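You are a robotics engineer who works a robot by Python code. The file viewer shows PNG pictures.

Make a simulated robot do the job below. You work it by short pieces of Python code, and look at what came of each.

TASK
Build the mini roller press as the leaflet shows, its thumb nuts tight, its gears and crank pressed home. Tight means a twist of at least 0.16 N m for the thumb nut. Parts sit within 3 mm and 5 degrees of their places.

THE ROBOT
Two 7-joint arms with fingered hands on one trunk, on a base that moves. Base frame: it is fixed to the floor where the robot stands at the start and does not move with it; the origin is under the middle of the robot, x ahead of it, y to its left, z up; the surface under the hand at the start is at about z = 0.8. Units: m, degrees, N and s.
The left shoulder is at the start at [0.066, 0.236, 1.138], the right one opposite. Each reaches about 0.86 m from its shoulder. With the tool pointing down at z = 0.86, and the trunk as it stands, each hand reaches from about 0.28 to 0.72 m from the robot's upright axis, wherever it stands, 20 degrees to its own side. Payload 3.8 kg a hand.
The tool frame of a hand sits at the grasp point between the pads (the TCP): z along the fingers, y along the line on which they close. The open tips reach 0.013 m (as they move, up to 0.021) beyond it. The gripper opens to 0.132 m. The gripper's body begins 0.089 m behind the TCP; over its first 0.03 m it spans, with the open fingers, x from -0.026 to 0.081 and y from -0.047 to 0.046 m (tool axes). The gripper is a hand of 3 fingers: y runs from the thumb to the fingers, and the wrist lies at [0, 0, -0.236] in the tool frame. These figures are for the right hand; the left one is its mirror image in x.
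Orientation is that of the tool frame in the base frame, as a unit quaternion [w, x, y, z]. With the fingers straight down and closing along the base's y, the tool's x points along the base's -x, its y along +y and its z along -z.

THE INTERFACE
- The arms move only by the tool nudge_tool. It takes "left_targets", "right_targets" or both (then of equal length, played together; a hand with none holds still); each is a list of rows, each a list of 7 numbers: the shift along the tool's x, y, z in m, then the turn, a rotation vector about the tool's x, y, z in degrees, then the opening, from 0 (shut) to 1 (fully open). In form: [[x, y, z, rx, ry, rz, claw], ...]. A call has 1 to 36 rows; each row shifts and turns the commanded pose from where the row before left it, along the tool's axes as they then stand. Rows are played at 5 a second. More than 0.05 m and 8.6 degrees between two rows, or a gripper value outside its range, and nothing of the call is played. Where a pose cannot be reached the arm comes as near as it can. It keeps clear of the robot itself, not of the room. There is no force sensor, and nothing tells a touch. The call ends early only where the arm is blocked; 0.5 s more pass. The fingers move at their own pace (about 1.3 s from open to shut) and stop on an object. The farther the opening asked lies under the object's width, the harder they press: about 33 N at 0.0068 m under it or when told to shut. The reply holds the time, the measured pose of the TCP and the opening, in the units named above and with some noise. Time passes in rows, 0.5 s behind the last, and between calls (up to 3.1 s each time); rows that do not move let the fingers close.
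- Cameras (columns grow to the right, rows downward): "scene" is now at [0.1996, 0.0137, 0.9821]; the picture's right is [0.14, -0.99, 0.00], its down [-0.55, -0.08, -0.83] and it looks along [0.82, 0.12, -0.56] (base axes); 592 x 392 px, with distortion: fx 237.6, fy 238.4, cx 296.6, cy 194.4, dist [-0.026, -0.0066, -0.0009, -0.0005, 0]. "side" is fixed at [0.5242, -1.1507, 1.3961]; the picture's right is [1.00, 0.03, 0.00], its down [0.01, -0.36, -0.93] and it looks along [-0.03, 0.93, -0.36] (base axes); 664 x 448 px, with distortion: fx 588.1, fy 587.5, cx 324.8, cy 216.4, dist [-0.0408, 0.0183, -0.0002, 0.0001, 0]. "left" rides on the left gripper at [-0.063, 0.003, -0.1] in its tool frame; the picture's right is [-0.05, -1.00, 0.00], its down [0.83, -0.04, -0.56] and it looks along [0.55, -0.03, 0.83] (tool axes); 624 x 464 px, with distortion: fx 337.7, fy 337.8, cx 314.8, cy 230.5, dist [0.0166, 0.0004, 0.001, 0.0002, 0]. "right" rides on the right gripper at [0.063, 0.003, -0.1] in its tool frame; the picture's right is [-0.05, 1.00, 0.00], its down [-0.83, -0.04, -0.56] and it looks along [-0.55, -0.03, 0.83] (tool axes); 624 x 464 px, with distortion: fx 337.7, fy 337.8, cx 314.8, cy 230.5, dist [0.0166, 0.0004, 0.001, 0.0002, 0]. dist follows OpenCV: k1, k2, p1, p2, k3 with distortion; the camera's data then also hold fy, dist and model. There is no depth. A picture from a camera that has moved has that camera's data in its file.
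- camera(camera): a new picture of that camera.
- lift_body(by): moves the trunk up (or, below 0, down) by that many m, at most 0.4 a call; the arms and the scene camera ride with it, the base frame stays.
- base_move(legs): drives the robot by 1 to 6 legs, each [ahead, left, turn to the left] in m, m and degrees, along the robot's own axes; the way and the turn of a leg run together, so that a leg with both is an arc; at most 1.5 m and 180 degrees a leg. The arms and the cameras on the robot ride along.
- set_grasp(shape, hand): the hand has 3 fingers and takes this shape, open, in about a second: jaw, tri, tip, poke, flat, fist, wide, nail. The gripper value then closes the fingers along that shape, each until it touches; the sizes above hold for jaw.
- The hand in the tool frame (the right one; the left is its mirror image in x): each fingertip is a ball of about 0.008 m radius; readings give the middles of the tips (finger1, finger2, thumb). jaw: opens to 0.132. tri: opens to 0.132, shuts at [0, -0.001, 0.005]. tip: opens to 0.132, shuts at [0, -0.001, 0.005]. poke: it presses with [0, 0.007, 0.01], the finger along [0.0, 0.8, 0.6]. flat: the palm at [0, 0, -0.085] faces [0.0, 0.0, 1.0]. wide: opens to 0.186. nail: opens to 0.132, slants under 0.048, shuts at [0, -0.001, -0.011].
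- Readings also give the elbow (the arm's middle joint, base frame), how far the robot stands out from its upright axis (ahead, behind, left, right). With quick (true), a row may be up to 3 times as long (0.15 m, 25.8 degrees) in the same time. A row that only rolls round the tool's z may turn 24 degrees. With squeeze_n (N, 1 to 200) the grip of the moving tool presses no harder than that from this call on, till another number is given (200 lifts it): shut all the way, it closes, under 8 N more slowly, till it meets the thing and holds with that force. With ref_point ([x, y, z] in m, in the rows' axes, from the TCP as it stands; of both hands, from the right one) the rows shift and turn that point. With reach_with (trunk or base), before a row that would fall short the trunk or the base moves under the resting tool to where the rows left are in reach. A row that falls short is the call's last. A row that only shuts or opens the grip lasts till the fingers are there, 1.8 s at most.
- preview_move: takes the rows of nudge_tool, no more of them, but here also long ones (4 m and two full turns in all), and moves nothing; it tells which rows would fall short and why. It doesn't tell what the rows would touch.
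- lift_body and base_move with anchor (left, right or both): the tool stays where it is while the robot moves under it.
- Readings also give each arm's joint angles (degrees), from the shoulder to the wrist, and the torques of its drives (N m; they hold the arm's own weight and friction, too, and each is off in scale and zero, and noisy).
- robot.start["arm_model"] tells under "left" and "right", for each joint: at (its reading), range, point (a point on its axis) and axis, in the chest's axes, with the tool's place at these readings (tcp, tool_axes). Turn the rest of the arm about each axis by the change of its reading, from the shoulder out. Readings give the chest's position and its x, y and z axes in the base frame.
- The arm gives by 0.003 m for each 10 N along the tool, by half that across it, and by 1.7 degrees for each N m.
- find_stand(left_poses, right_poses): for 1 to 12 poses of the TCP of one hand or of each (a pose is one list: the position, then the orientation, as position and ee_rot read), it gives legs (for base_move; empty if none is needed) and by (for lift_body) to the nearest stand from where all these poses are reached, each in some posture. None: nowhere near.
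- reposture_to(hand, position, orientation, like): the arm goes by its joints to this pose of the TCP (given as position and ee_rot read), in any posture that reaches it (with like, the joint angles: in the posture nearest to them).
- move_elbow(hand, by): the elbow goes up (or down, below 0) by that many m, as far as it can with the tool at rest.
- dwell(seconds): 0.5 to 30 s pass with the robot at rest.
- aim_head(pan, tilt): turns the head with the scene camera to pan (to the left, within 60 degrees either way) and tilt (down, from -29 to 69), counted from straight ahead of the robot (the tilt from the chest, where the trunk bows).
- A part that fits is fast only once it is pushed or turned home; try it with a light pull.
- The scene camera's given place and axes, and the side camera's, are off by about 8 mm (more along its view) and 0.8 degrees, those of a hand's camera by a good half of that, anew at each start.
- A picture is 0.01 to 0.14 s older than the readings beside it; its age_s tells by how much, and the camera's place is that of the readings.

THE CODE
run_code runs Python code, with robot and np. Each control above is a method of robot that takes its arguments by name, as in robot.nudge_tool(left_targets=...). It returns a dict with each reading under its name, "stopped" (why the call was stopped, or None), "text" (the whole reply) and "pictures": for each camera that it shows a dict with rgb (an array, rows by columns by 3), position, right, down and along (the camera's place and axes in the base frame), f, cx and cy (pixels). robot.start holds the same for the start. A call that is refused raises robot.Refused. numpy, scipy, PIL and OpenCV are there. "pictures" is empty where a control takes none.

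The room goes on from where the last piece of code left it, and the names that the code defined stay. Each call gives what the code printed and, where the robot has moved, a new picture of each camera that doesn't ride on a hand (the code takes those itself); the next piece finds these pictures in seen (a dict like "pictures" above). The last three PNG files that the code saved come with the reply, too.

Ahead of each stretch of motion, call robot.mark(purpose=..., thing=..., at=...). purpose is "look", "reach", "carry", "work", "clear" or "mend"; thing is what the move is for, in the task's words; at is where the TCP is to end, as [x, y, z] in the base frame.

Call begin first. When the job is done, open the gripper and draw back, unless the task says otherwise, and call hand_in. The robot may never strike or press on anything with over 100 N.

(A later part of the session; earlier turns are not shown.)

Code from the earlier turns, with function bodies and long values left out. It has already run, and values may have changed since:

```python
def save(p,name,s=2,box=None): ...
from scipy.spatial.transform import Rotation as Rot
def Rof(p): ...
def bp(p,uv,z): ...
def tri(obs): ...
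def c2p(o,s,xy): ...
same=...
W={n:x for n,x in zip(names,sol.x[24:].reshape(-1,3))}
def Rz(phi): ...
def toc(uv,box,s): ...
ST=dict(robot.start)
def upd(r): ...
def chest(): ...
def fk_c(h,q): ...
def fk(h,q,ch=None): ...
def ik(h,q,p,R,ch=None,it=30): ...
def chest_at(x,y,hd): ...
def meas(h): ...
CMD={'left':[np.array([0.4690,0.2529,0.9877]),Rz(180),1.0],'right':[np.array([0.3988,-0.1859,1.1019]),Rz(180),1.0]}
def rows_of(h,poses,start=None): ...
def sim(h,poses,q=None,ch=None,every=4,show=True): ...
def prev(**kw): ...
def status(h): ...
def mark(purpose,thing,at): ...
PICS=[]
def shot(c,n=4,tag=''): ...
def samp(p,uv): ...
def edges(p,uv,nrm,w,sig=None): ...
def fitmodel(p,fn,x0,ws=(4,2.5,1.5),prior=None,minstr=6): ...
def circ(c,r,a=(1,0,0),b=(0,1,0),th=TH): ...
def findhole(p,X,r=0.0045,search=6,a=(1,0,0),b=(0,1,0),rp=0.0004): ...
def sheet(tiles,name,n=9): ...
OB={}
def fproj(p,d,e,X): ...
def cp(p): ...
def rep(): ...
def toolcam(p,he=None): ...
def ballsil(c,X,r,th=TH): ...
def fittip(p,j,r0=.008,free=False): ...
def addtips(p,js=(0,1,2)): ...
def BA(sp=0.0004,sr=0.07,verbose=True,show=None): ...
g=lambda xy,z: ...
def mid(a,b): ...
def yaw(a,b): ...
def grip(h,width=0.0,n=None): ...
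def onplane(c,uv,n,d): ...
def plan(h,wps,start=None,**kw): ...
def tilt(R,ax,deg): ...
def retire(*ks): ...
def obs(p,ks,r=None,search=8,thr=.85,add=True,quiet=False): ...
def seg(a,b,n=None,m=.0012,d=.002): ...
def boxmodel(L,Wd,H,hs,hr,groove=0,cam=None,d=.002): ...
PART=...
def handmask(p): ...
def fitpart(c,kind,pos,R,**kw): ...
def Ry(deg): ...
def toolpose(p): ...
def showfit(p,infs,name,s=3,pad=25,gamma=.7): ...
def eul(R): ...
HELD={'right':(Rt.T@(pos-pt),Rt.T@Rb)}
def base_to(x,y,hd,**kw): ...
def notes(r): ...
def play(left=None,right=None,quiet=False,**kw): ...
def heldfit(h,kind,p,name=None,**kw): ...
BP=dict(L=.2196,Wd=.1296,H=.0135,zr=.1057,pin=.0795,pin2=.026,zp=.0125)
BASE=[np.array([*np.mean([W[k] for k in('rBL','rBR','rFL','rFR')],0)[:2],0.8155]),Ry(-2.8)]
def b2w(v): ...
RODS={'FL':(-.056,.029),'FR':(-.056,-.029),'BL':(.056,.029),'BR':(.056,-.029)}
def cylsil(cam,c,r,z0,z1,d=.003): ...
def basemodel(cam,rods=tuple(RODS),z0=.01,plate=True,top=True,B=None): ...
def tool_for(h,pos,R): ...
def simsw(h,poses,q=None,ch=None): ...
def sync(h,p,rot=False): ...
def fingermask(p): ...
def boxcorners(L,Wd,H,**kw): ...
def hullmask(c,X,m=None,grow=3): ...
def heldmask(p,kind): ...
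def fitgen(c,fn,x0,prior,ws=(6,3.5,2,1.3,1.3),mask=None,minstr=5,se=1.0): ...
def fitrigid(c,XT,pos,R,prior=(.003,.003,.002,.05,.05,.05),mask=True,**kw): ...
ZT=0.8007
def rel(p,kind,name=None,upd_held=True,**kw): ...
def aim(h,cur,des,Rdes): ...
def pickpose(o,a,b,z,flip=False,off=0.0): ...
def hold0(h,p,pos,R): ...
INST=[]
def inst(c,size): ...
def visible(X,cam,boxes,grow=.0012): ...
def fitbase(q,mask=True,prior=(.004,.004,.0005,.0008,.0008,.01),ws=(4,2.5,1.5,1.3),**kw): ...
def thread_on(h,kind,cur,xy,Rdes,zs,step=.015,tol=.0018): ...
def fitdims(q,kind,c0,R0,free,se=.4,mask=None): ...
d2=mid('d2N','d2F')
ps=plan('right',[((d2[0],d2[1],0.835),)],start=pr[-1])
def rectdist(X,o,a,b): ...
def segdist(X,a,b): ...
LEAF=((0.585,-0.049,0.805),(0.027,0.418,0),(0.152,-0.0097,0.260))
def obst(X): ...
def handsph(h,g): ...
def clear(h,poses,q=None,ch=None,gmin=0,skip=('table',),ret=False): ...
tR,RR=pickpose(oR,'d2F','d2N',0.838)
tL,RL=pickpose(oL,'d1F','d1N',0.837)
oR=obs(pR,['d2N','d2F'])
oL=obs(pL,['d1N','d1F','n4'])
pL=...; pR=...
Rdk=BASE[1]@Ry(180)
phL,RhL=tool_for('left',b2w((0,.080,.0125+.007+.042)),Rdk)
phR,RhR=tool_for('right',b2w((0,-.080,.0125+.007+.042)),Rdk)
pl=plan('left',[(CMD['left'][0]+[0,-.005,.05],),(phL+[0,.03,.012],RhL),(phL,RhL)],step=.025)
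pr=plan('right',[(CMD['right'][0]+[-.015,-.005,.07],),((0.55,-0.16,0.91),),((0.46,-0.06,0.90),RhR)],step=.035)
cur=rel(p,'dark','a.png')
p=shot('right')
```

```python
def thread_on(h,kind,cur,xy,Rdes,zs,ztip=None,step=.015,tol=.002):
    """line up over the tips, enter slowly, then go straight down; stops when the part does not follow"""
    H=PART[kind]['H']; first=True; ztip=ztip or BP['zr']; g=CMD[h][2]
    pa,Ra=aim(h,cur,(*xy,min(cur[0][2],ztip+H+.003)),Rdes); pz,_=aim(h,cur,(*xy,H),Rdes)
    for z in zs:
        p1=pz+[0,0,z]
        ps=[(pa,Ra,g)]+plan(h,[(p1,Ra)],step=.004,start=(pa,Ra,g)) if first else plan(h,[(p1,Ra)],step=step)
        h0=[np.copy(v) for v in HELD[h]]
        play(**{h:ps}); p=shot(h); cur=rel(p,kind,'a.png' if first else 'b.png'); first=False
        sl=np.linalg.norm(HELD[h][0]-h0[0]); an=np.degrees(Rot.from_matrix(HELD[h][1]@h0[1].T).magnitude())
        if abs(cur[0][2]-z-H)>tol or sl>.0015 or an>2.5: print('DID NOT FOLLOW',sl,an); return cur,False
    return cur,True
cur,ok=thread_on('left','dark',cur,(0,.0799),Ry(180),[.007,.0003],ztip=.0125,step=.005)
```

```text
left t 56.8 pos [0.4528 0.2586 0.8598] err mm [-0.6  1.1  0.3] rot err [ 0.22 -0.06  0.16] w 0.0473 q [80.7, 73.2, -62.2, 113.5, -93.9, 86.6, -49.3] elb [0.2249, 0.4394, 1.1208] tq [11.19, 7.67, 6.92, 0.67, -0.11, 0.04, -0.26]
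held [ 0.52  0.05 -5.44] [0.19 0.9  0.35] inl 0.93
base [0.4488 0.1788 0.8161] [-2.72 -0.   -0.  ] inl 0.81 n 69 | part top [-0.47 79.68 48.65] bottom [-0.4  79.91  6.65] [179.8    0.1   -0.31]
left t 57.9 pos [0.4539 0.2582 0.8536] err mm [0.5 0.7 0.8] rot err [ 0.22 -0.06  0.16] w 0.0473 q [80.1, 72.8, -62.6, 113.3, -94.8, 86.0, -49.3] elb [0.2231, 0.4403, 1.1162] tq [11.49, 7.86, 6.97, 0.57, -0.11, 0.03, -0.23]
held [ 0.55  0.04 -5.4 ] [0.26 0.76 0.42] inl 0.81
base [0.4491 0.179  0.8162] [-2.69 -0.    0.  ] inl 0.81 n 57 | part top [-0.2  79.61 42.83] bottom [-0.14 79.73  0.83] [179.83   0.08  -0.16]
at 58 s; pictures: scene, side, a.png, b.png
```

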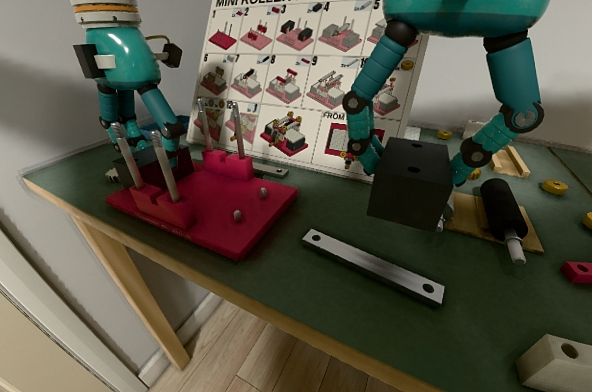

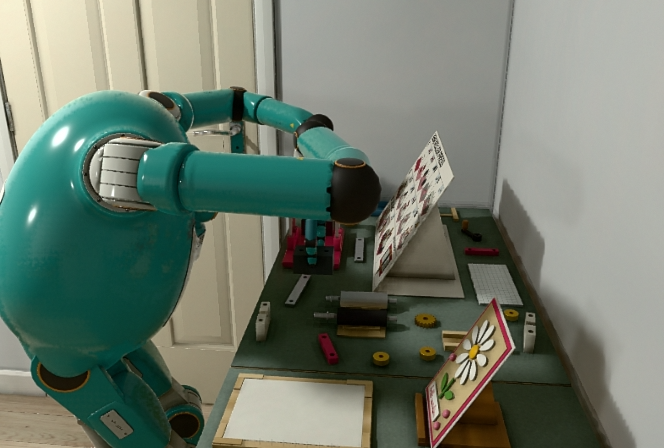

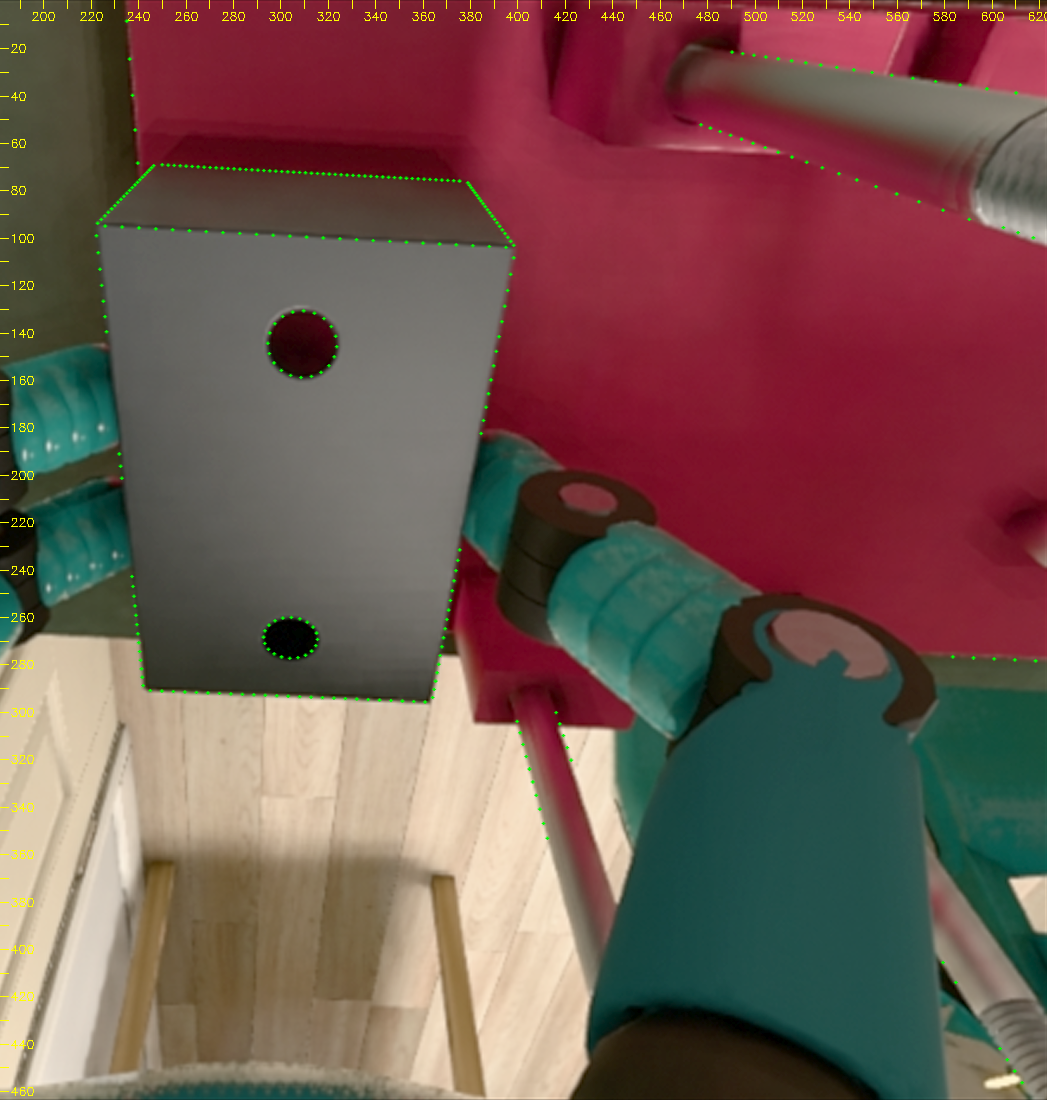

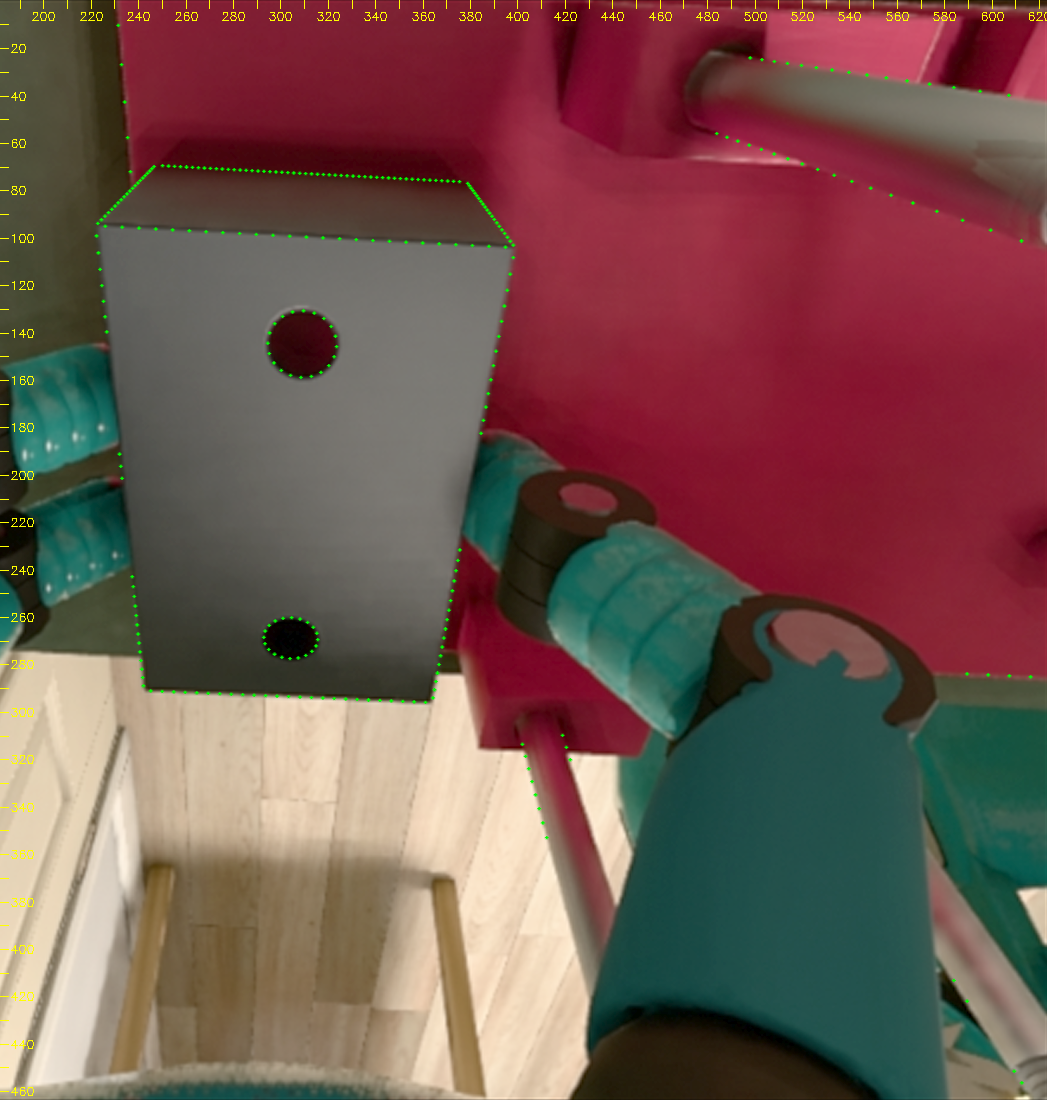

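```python
p0,R0,_=CMD['left']
mark('clear','left dark support block',(0.47,0.34,0.96))
play(left=[(p0-[0,0,.0006],R0,0.066/.132)],quiet=True)
inst((0,.08,.021),(.08,.052,.042))
pl=plan('left',[(p0+[0,0,.045],),((0.47,0.34,0.96),)],step=.025)
sync('right',PICS[42],rot=True)
phR,RhR=tool_for('right',b2w((0,-.080,.0125+.007+.042)),Rdk)
pr=plan('right',[(phR+[0,-.04,.015],RhR),(phR,RhR)],step=.022)
clear('left',pl); clear('right',pr,gmin=.36)
mark('carry','right dark support block',phR-[0,0,.02])
play(left=pl,right=[tuple(CMD['right'])]*2+pr)
p=shot('right',6); cur=rel(p,'dark','a.png'); p=shot('left'); save(p,'b.png',2)
```

```text
sync right [-0.2 -0.5  0.9] [0.06 0.31 0.35]
left n 9 ikerr 0.0001 q end [ 88.  81. -57. 102. -84.  96. -66.] elbow [0.197 0.448 1.168] {'hand-rods': (39, 0), 'arm-lever': (41, 0)}
right n 10 ikerr 0.0000 q end [104.  21. -73.  92.  85. -90.  21.] elbow [ 0.51  -0.196  1.112] {'hand-rods': (27, 9)}
left t 61.9 pos [0.4695 0.3407 0.9597] err mm [-0.5  0.7 -0.3] rot err [ 0.11 -0.06  0.16] w 0.0656 q [87.1, 81.1, -55.8, 102.2, -84.0, 96.2, -65.6] elb [0.1942, 0.4493, 1.1645] tq [11.0, 7.63, 7.11, 0.02, -0.06, 0.04, -0.23]
right t 61.9 pos [0.4464 0.0987 0.8743] err mm [0.4 0.5 0.8] rot err [ 0.16  0.11 -0.17] w 0.0469 q [103.9, 21.1, -73.4, 92.5, 84.9, -89.5, 20.6] elb [0.5106, -0.1975, 1.1103] tq [13.74, 5.81, 5.47, 1.67, -0.19, 0.17, 0.06]
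held [ 0.23  0.34 -4.27] [-0.08  0.19  0.44] inl 0.88
base [0.4496 0.1787 0.8162] [-2.32  0.   -0.  ] inl 0.53 n 36 | part top [ -1.86 -80.31  61.58] bottom [ -1.94 -80.22  19.58] [179.53  -0.12  -0.12]
at 62 s; pictures: scene, side, a.png, b.png
```

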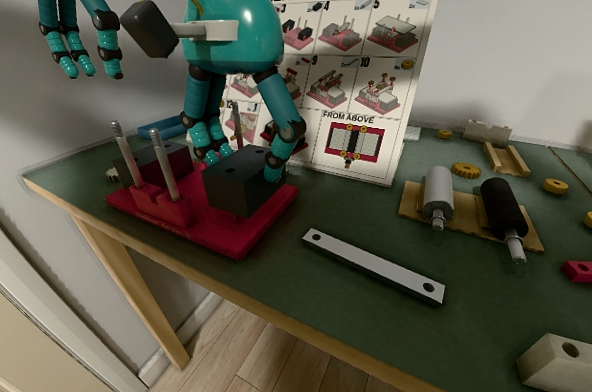

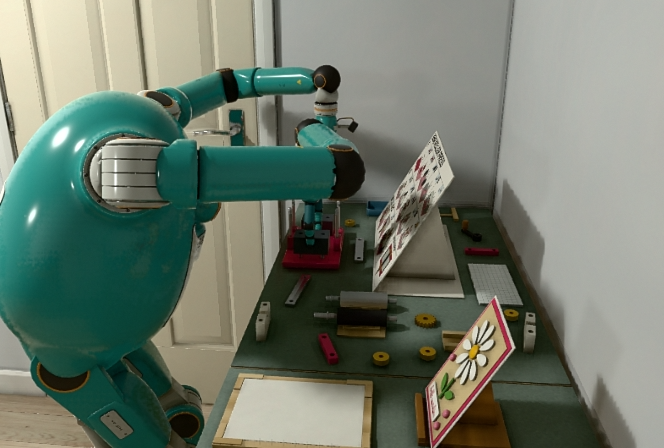

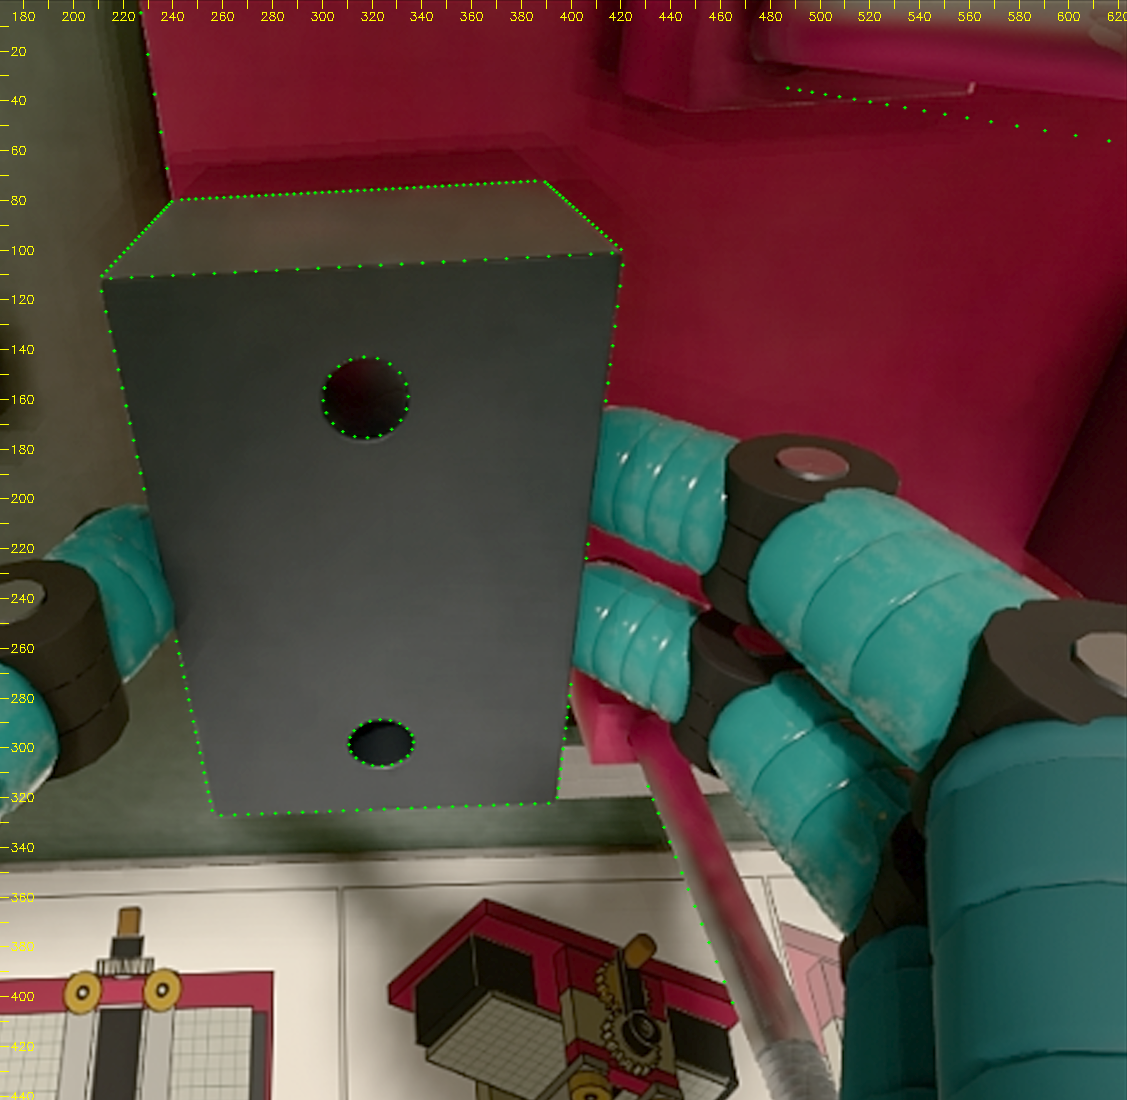

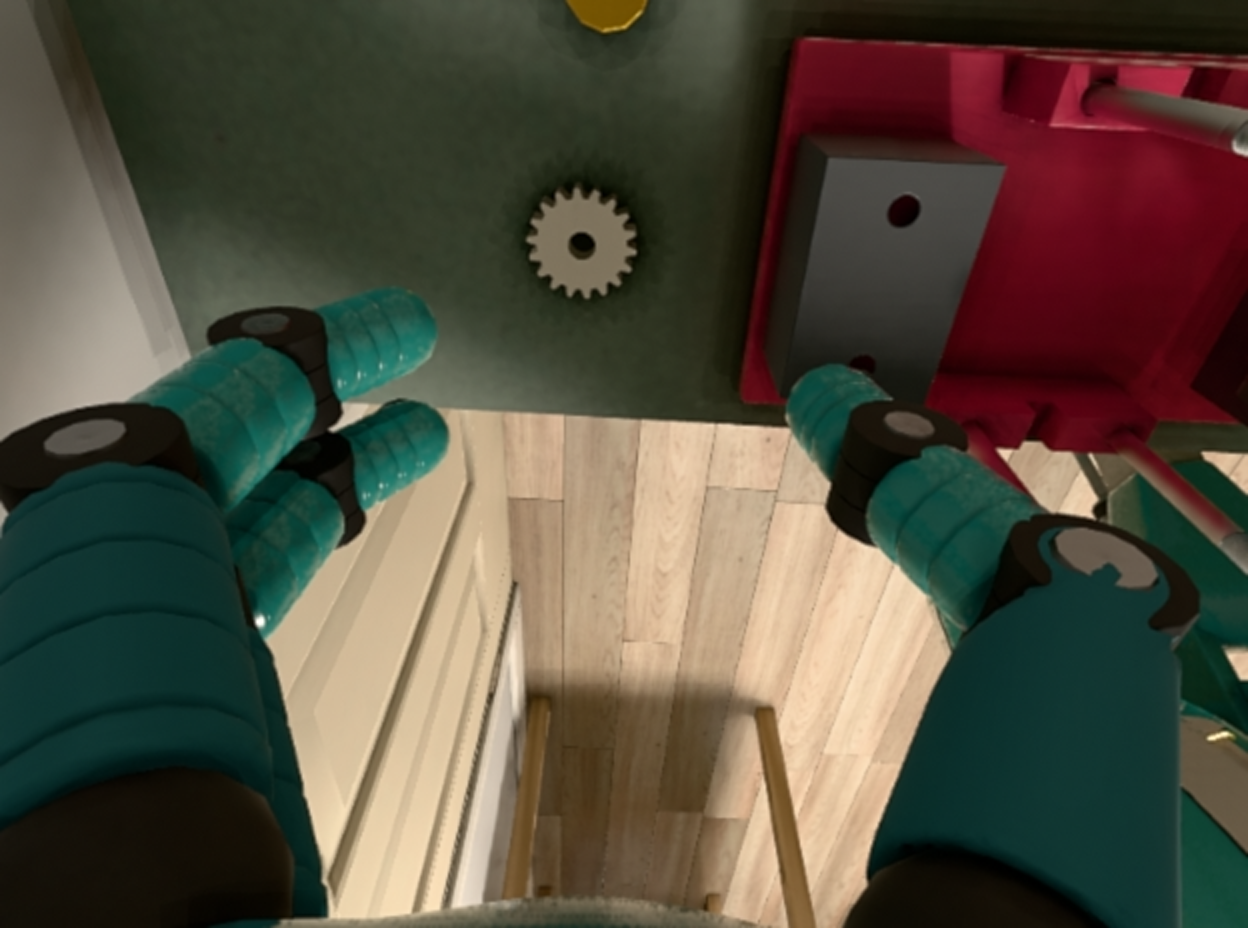

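```python
def fitbase(q,mask=True,prior=(.003,.003,.0005,.0008,.0008,.006),ws=(3,2,1.5,1.3),rng=.004,**kw):
    cam=BASE[1].T@(q['position']-BASE[0]); X,T=basemodel(cam,**kw); ok=visible(X,cam,INST); X,T=X[ok],T[ok]
    m=handmask(q) if mask is True else mask; z6=np.zeros(6); H,Wd=q['rgb'].shape[:2]
    Xw=BASE[0]+X@BASE[1].T; uv=fproj(q,z6,z6,Xw); Y=(Xw-q['position'])@Rof(q)
    ok=(Y[:,2]>.02)&(np.hypot(Y[:,0],Y[:,1])<1.7*Y[:,2])&(uv[:,0]>3)&(uv[:,1]>3)&(uv[:,0]<Wd-4)&(uv[:,1]<H-4); ok[ok]=m[np.round(uv[ok,1]).astype(int),np.round(uv[ok,0]).astype(int)]==0
    d=fproj(q,z6,z6,Xw+(T@BASE[1].T)*1e-4)-uv; d/=np.linalg.norm(d,axis=1,keepdims=True); n=np.c_[d[:,1],-d[:,0]][ok]; Xo=Xw[ok]
    best=(-1,0,0)
    for dx in np.arange(-rng,rng+1e-6,.0003):
        for dy in np.arange(-rng,rng+1e-6,.0003):
            u=fproj(q,z6,z6,Xo+[dx,dy,0]); s=np.sqrt(np.linalg.norm(samp(q,u+n*1.5)-samp(q,u-n*1.5),axis=1)).mean()*(1-.004*(dx*dx+dy*dy)/1e-6)
            if s>best[0]: best=(s,dx,dy)
    return fitrigid(q,(X,T),BASE[0]+[best[1],best[2],0],BASE[1],prior=prior,ws=ws,mask=m,se=1.5)
pR=PICS[-2]; pL=PICS[-1]; cur=rel(pR,'dark','a.png')
q=cp(pL); pos,Rb,inf=fitbase(q,fingermask(pL)); print(pos,eul(Rb),inf['inl']); obs(pL,['gW'],add=False); showfit(q,[inf],'b.png',4)
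```

```text
held [ 0.23  0.34 -4.27] [-0.08  0.19  0.43] inl 0.88
base [0.4474 0.1783 0.8162] [-2.72 -0.    0.  ] inl 1.00 n 34 | part top [  0.87 -79.83  61.62] bottom [  0.78 -79.74  19.62] [179.93  -0.12  -0.12]
[0.4492 0.1784 0.8162] [-2.79 -0.    0.  ] 0.7207207207207207
46 gW dpx [-0.8  0.3] dmm [-0.3  0.7] r 4.90 inl 1.00
at 62 s; pictures: a.png, b.png
```

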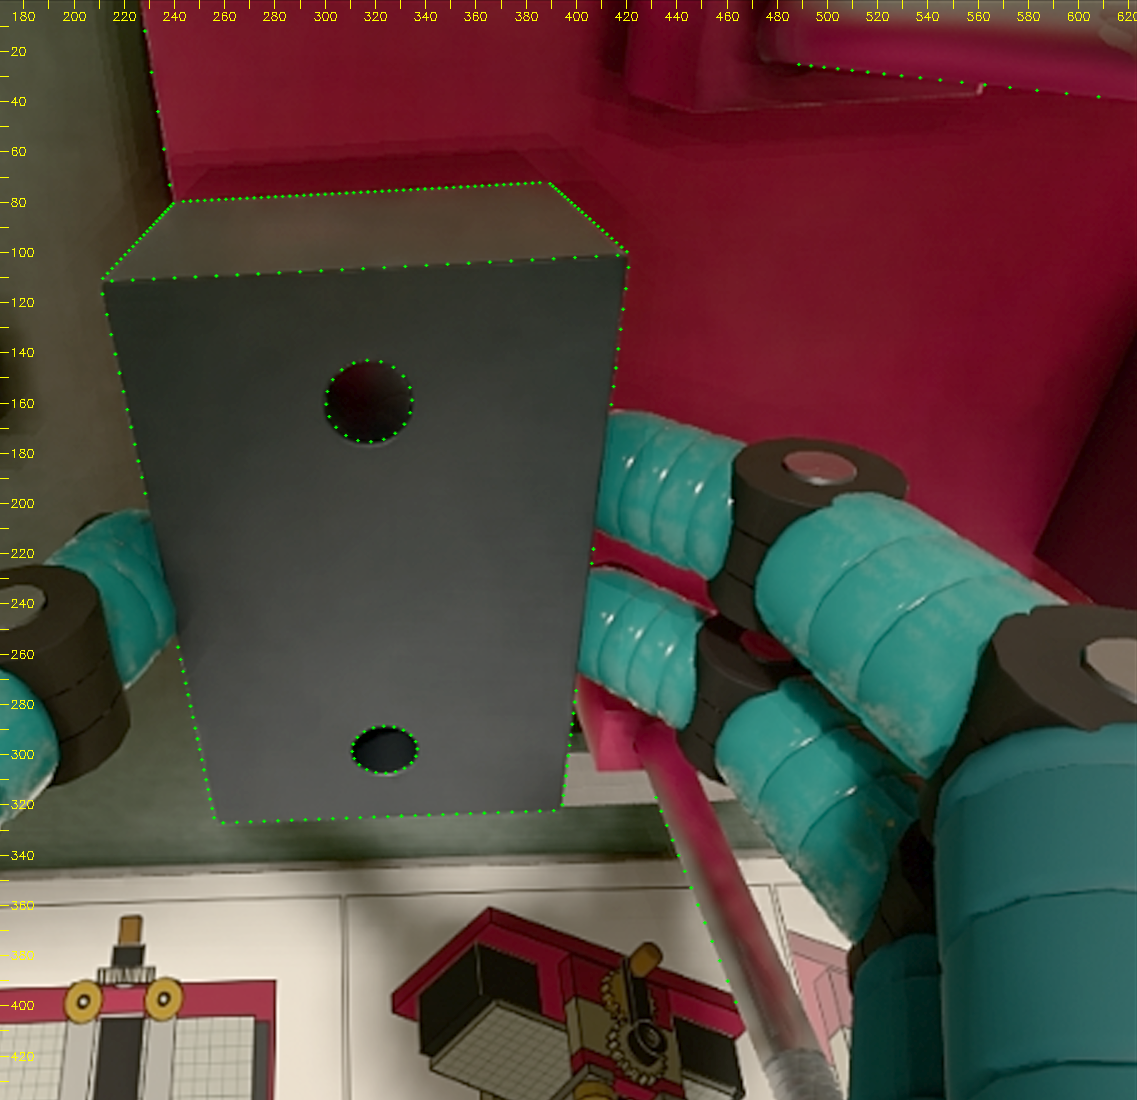

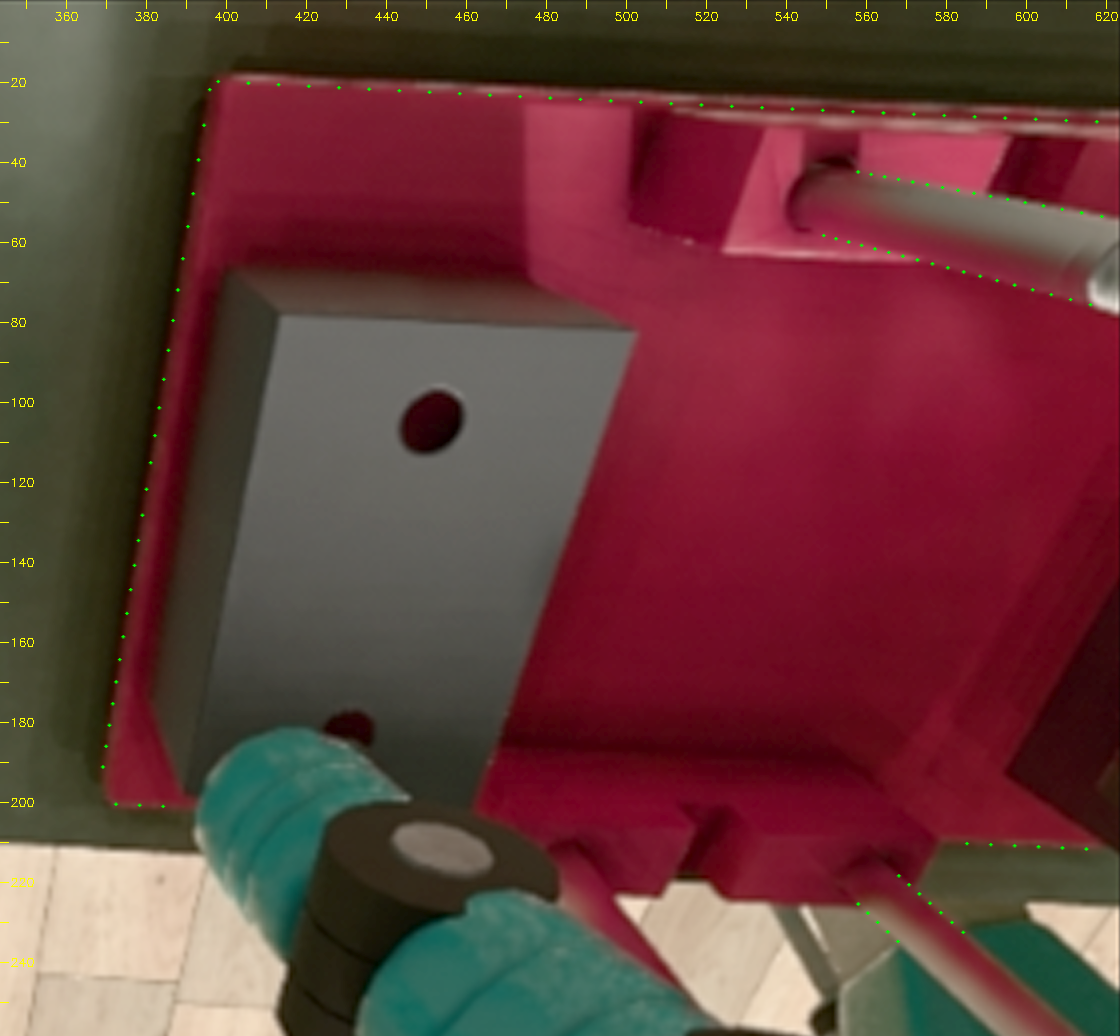

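```python
cur,ok=thread_on('right','dark',cur,(0,-.0799),Ry(180),[.007,.0002],ztip=.0125,step=.005)
```

```text
right t 63.4 pos [0.447  0.0991 0.8621] err mm [1.9 1.  1.2] rot err [-0.17  0.13 -0.23] w 0.0469 q [103.0, 20.5, -74.4, 92.1, 83.8, -89.0, 20.6] elb [0.5104, -0.1972, 1.1057] tq [13.58, 4.81, 5.05, 1.32, -0.29, 0.07, 0.04]
held [ 0.2   0.35 -4.26] [-0.07  0.23  0.46] inl 0.88
base [0.449  0.1783 0.8162] [-2.62 -0.   -0.  ] inl 0.97 n 30 | part top [  0.41 -80.02  50.62] bottom [  0.57 -80.27   8.62] [179.83   0.21   0.34]
right t 64.4 pos [0.4462 0.0978 0.8541] err mm [ 1.1 -0.3  0. ] rot err [-0.17  0.13 -0.23] w 0.0469 q [102.4, 20.3, -74.9, 91.9, 83.2, -88.5, 20.5] elb [0.5073, -0.1948, 1.1007] tq [13.33, 5.42, 5.09, 1.55, -0.34, 0.12, 0.08]
held [ 0.17  0.37 -4.18] [-0.06  0.3   0.61] inl 0.86
base [0.4489 0.1801 0.8161] [-2.85 -0.    0.  ] inl 0.96 n 25 | part top [  0.6  -80.4   42.79] bottom [  0.8  -80.66   0.79] [179.97   0.27   0.36]
at 64 s; pictures: scene, side, a.png, b.png
```

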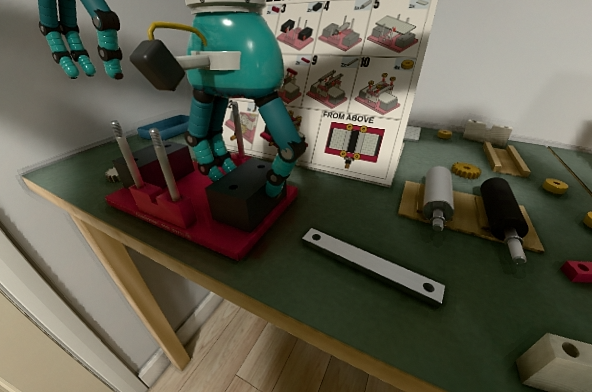

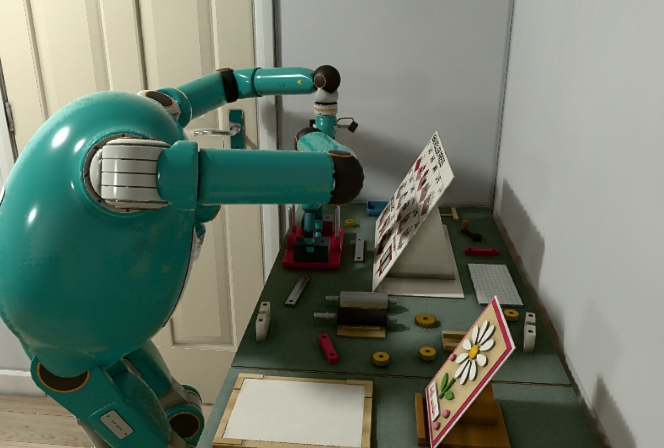

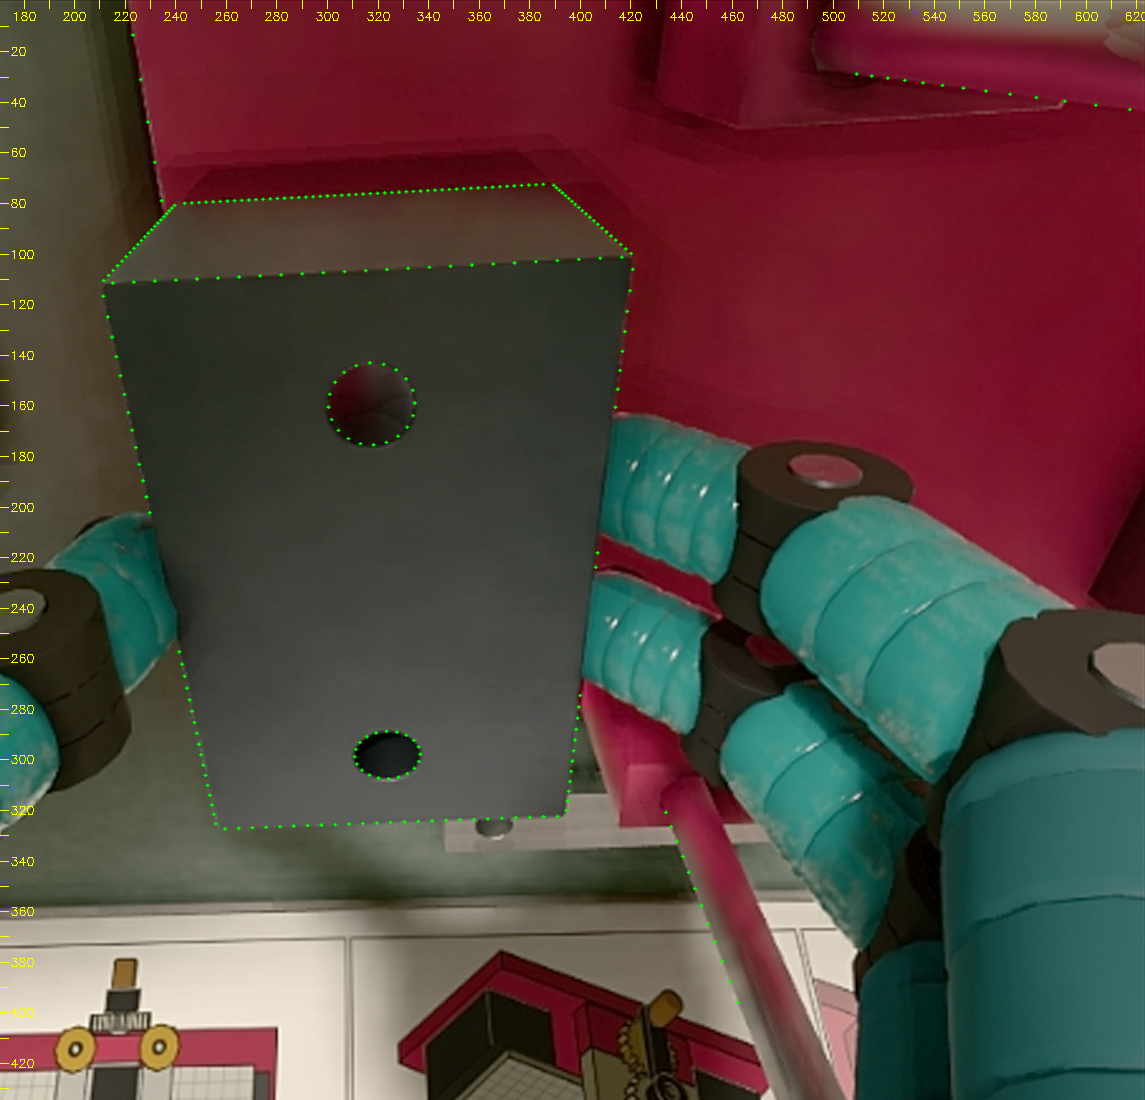

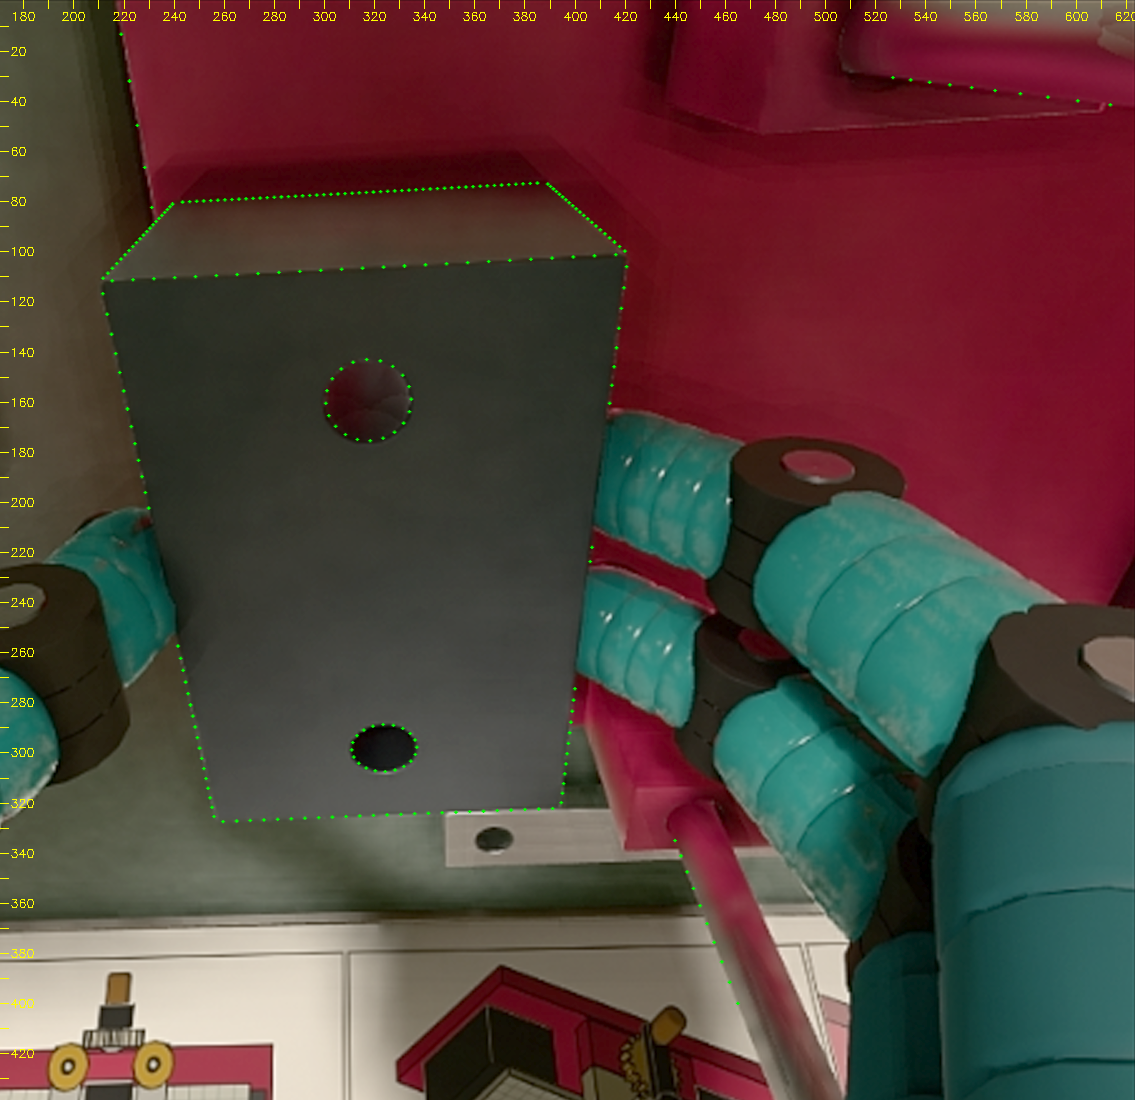

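```python
def cyl3(cam,r,t0,t1,d=.002):
    """silhouette of a cylinder along x"""
    v=np.array(cam[1:]); L=np.linalg.norm(v); v=v/L; n=np.array([-v[1],v[0]]); out=[]
    for s in(-1,1):
        q=v*r*r/L+s*n*r*np.sqrt(1-(r/L)**2); out.append(seg((t0,*q),(t1,*q),d=d) if d<1 else seg((t0,*q),(t1,*q),n=int(d)))
    return out
def rim(cam,x,r,half=1.3,n=14):
    a=np.arctan2(cam[2],cam[1]); return circ((x,0,0),r,(0,1,0),(0,0,1),a+np.linspace(-half,half,n))
ROLL={'steel':dict(R=.015,Lb=.09,rs=.005,xb=.064,xc=.066,xf=.079),'black':dict(R=.015,Lb=.09,rs=.005,xb=.064,xc=.066,xf=.094)}
def rollmodel(cam,R,Lb,rs,xb,xc,xf,n=1):
    """axis along x, origin mid-body; the collar and the gear's seat are at -x"""
    S=cyl3(cam,R,-Lb/2,Lb/2,d=30*n)+cyl3(cam,rs,-xf+.001,-xc-.002,d=6*n)+cyl3(cam,rs,-xc+.003,-Lb/2-.004,d=5*n)+cyl3(cam,rs,Lb/2+.008,xb-.001,d=4*n)
    S+=[rim(cam,-Lb/2,R),rim(cam,Lb/2,R),rim(cam,-xc,.007,n=8),rim(cam,-xf,rs-.0007,n=8),rim(cam,xb,rs-.0007,n=8)]
    return np.vstack([s[0] for s in S]),np.vstack([s[1] for s in S])
RP={'steel':[np.array([0.5655,-0.1075,0.8195]),Ry(-3.6)],'black':[np.array([0.5605,-0.1775,0.8195]),Ry(-3.6)]}
for k,i in [('black',14),('black',4),('black',3),('steel',4),('steel',3),('steel',13)]:
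    p=PICS[i]; q=cp(p); c0,R0=RP[k]; cam=R0.T@(q['position']-c0); D=dict(ROLL[k]); ks=list(D)
    def fn(x):
        X,T=rollmodel(cam,*x[4:]); R1=Ry(np.degrees(x[3]))@R0; return c0+x[:3]+X@R1.T,T@R1.T
    x,inf=fitgen(q,fn,[0,0,0,0]+[D[a] for a in ks],[.003,.003,.0002,.02,.001,.003,.0005,.003,.003,.003],mask=heldmask(p,'red') if 0 else fingermask(p),ws=(5,3,2,1.3),se=.5)
    print(k,i,c0+x[:3],round(np.degrees(x[3])-3.6,2),dict(zip(ks,np.round(x[4:]*1000,1).tolist())),round(inf['inl'],2))
    if i==14: showfit(q,[inf],'a.png',5)
    if (k,i)==('steel',4): showfit(q,[inf],'b.png',7)
    if (k,i)==('steel',13): showfit(q,[inf],'c.png',5)
```

```text
black 14 [ 0.5579 -0.1779  0.8195] -3.57 {'R': 15.9, 'Lb': 92.6, 'rs': 5.0, 'xb': 66.2, 'xc': 64.4, 'xf': 94.0} 0.74
black 4 [ 0.5582 -0.1779  0.8195] -3.6 {'R': 15.8, 'Lb': 93.9, 'rs': 5.2, 'xb': 66.7, 'xc': 66.4, 'xf': 92.6} 0.94
black 3 [ 0.5581 -0.1781  0.8195] -3.56 {'R': 15.7, 'Lb': 93.8, 'rs': 5.0, 'xb': 66.7, 'xc': 66.0, 'xf': 92.6} 0.95
steel 4 [ 0.5627 -0.109   0.8195] -3.55 {'R': 17.0, 'Lb': 93.7, 'rs': 4.7, 'xb': 67.3, 'xc': 65.1, 'xf': 76.7} 0.67
steel 3 [ 0.5635 -0.1085  0.8195] -3.59 {'R': 16.1, 'Lb': 93.9, 'rs': 5.1, 'xb': 66.6, 'xc': 66.4, 'xf': 77.5} 0.87
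steel 13 [ 0.5653 -0.108   0.8195] -3.72 {'R': 16.1, 'Lb': 89.9, 'rs': 5.0, 'xb': 64.0, 'xc': 66.0, 'xf': 79.0} 0.9
at 64 s; pictures: a.png, b.png, c.png
```

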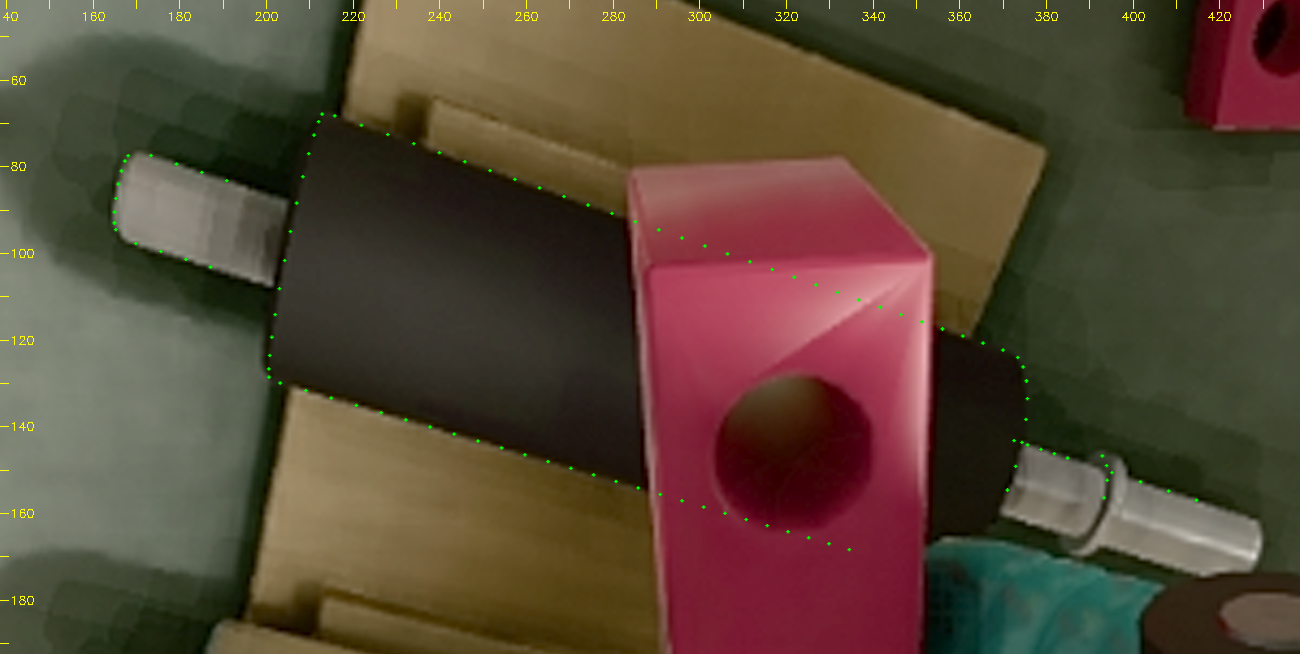

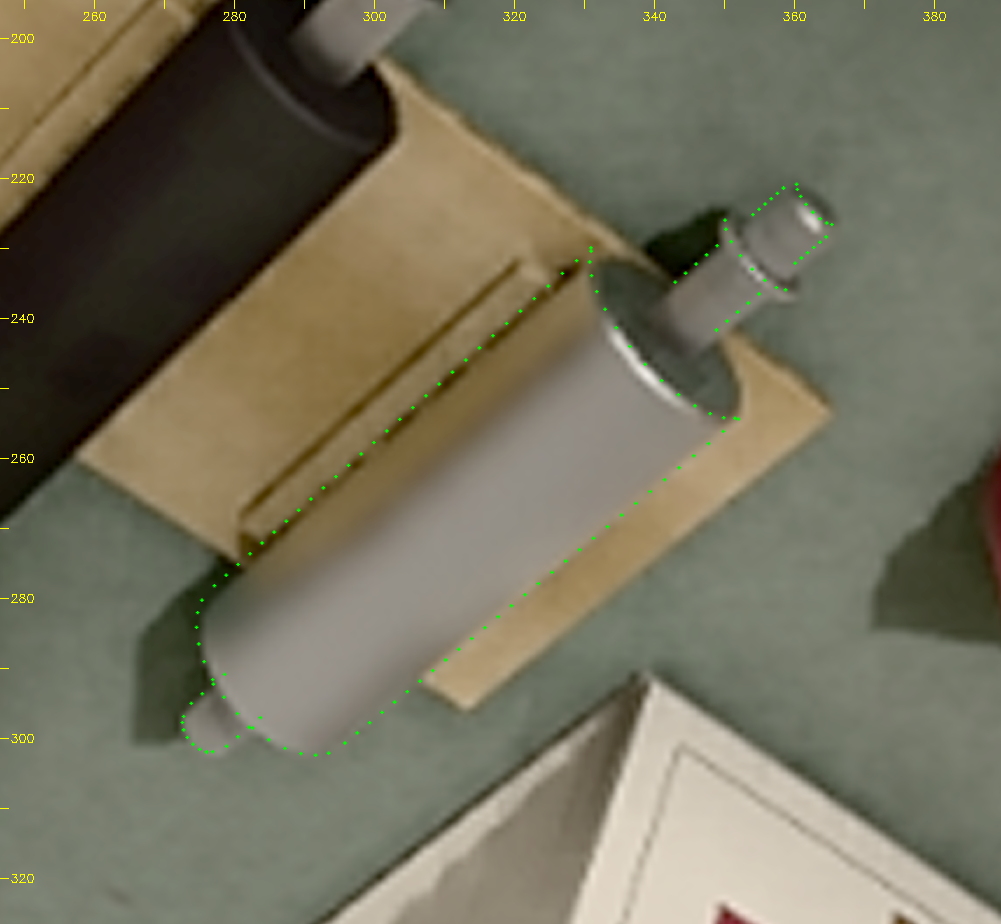

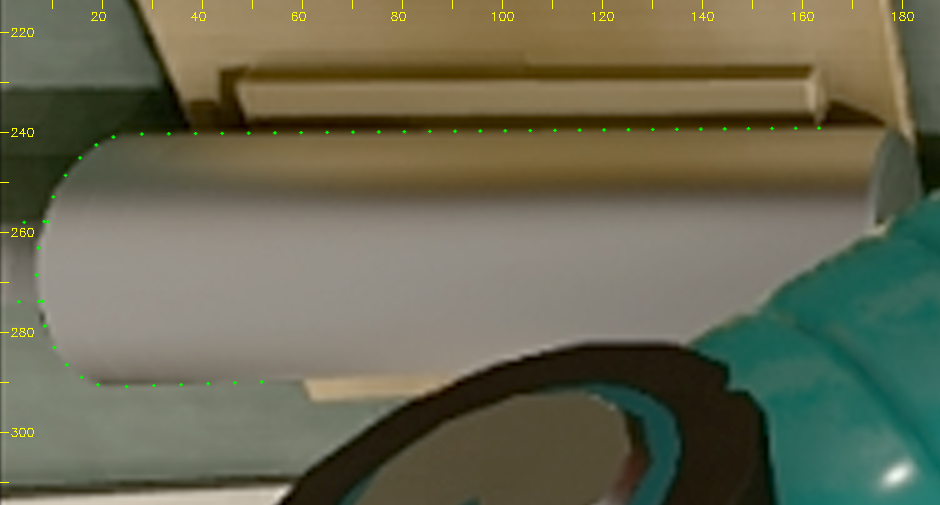

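```python
ROLL={'steel':dict(R=.0159,Lb=.0938,rs=.005,xb=.0667,xc=.066,xf=.0775),'black':dict(R=.0158,Lb=.0938,rs=.005,xb=.0667,xc=.066,xf=.0928)}
RP={'steel':[np.array([0.5630,-0.1085,0.8197]),Ry(-3.6)],'black':[np.array([0.5581,-0.178,0.8197]),Ry(-3.6)]}
print('rail top',tri([(cp(PICS[13]),c2p((0,215),5,(240,80))),(cp(PICS[4]),c2p((248,193),7,(243,518)))]))
p0,R0,_=CMD['right']
mark('clear','right dark support block',p0+[0,0,.045])
play(right=[(p0-[0,0,.0005],R0,0.066/.132)],quiet=True)
inst((0,-.08,.021),(.08,.052,.042))
c=RP['steel'][0]; R=Rz(176.4)
pr=plan('right',[(p0+[0,-.003,.05],),((0.50,-0.04,0.90),),((c[0],c[1],0.868),R,.044)],step=.035)
clear('right',pr)
mark('reach','steel roller',(c[0],c[1],0.8235))
play(right=pr); p=shot('right',6)
def fitroll(c,k,pos,R,prior=(.003,.003,.001,.0001,.005,.02),mask=True,**kw):
    XT=rollmodel(R.T@(c['position']-pos),**ROLL[k]); return fitrigid(c,XT,pos,R,prior=prior,mask=mask,**kw)
q=cp(p); pos,Rr,inf=fitroll(q,'steel',*RP['steel'],ws=(8,5,3,2,1.3)); print(pos,eul(Rr),inf['inl']); pos2,Rr2,inf2=fitroll(q,'black',*RP['black'],ws=(8,5,3,2,1.3)); print(pos2,eul(Rr2),inf2['inl']); showfit(q,[inf,inf2],'a.png',4,pad=60)
```

```text
rail top (array([ 0.5942, -0.13  ,  0.8079]), [array([ 2.7, -1.4]), array([-0.4,  1.3])])
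right n 11 ikerr 0.0001 q end [ 92.  57. -70. 109.  86. -88.   1.] elbow [ 0.519 -0.404  1.119] {'hand-leaflet': (36, 10), 'hand-rods': (26, 0)}
right t 68.5 pos [ 0.5631 -0.1099  0.8682] err mm [ 0.1 -1.4  0.2] rot err [ 0.    0.   -0.07] w 0.0445 q [92.7, 57.3, -69.8, 109.1, 86.4, -87.5, 0.5] elb [0.5176, -0.406, 1.1194] tq [13.13, 6.38, 4.83, 0.63, -0.29, 0.0, 0.18]
[ 0.5627 -0.1076  0.8201] [-3.59  0.2  -0.01] 0.9107142857142857
[ 0.5566 -0.1766  0.8202] [-3.62 -0.    0.  ] 0.7228915662650602
at 69 s; pictures: scene, side, a.png
```

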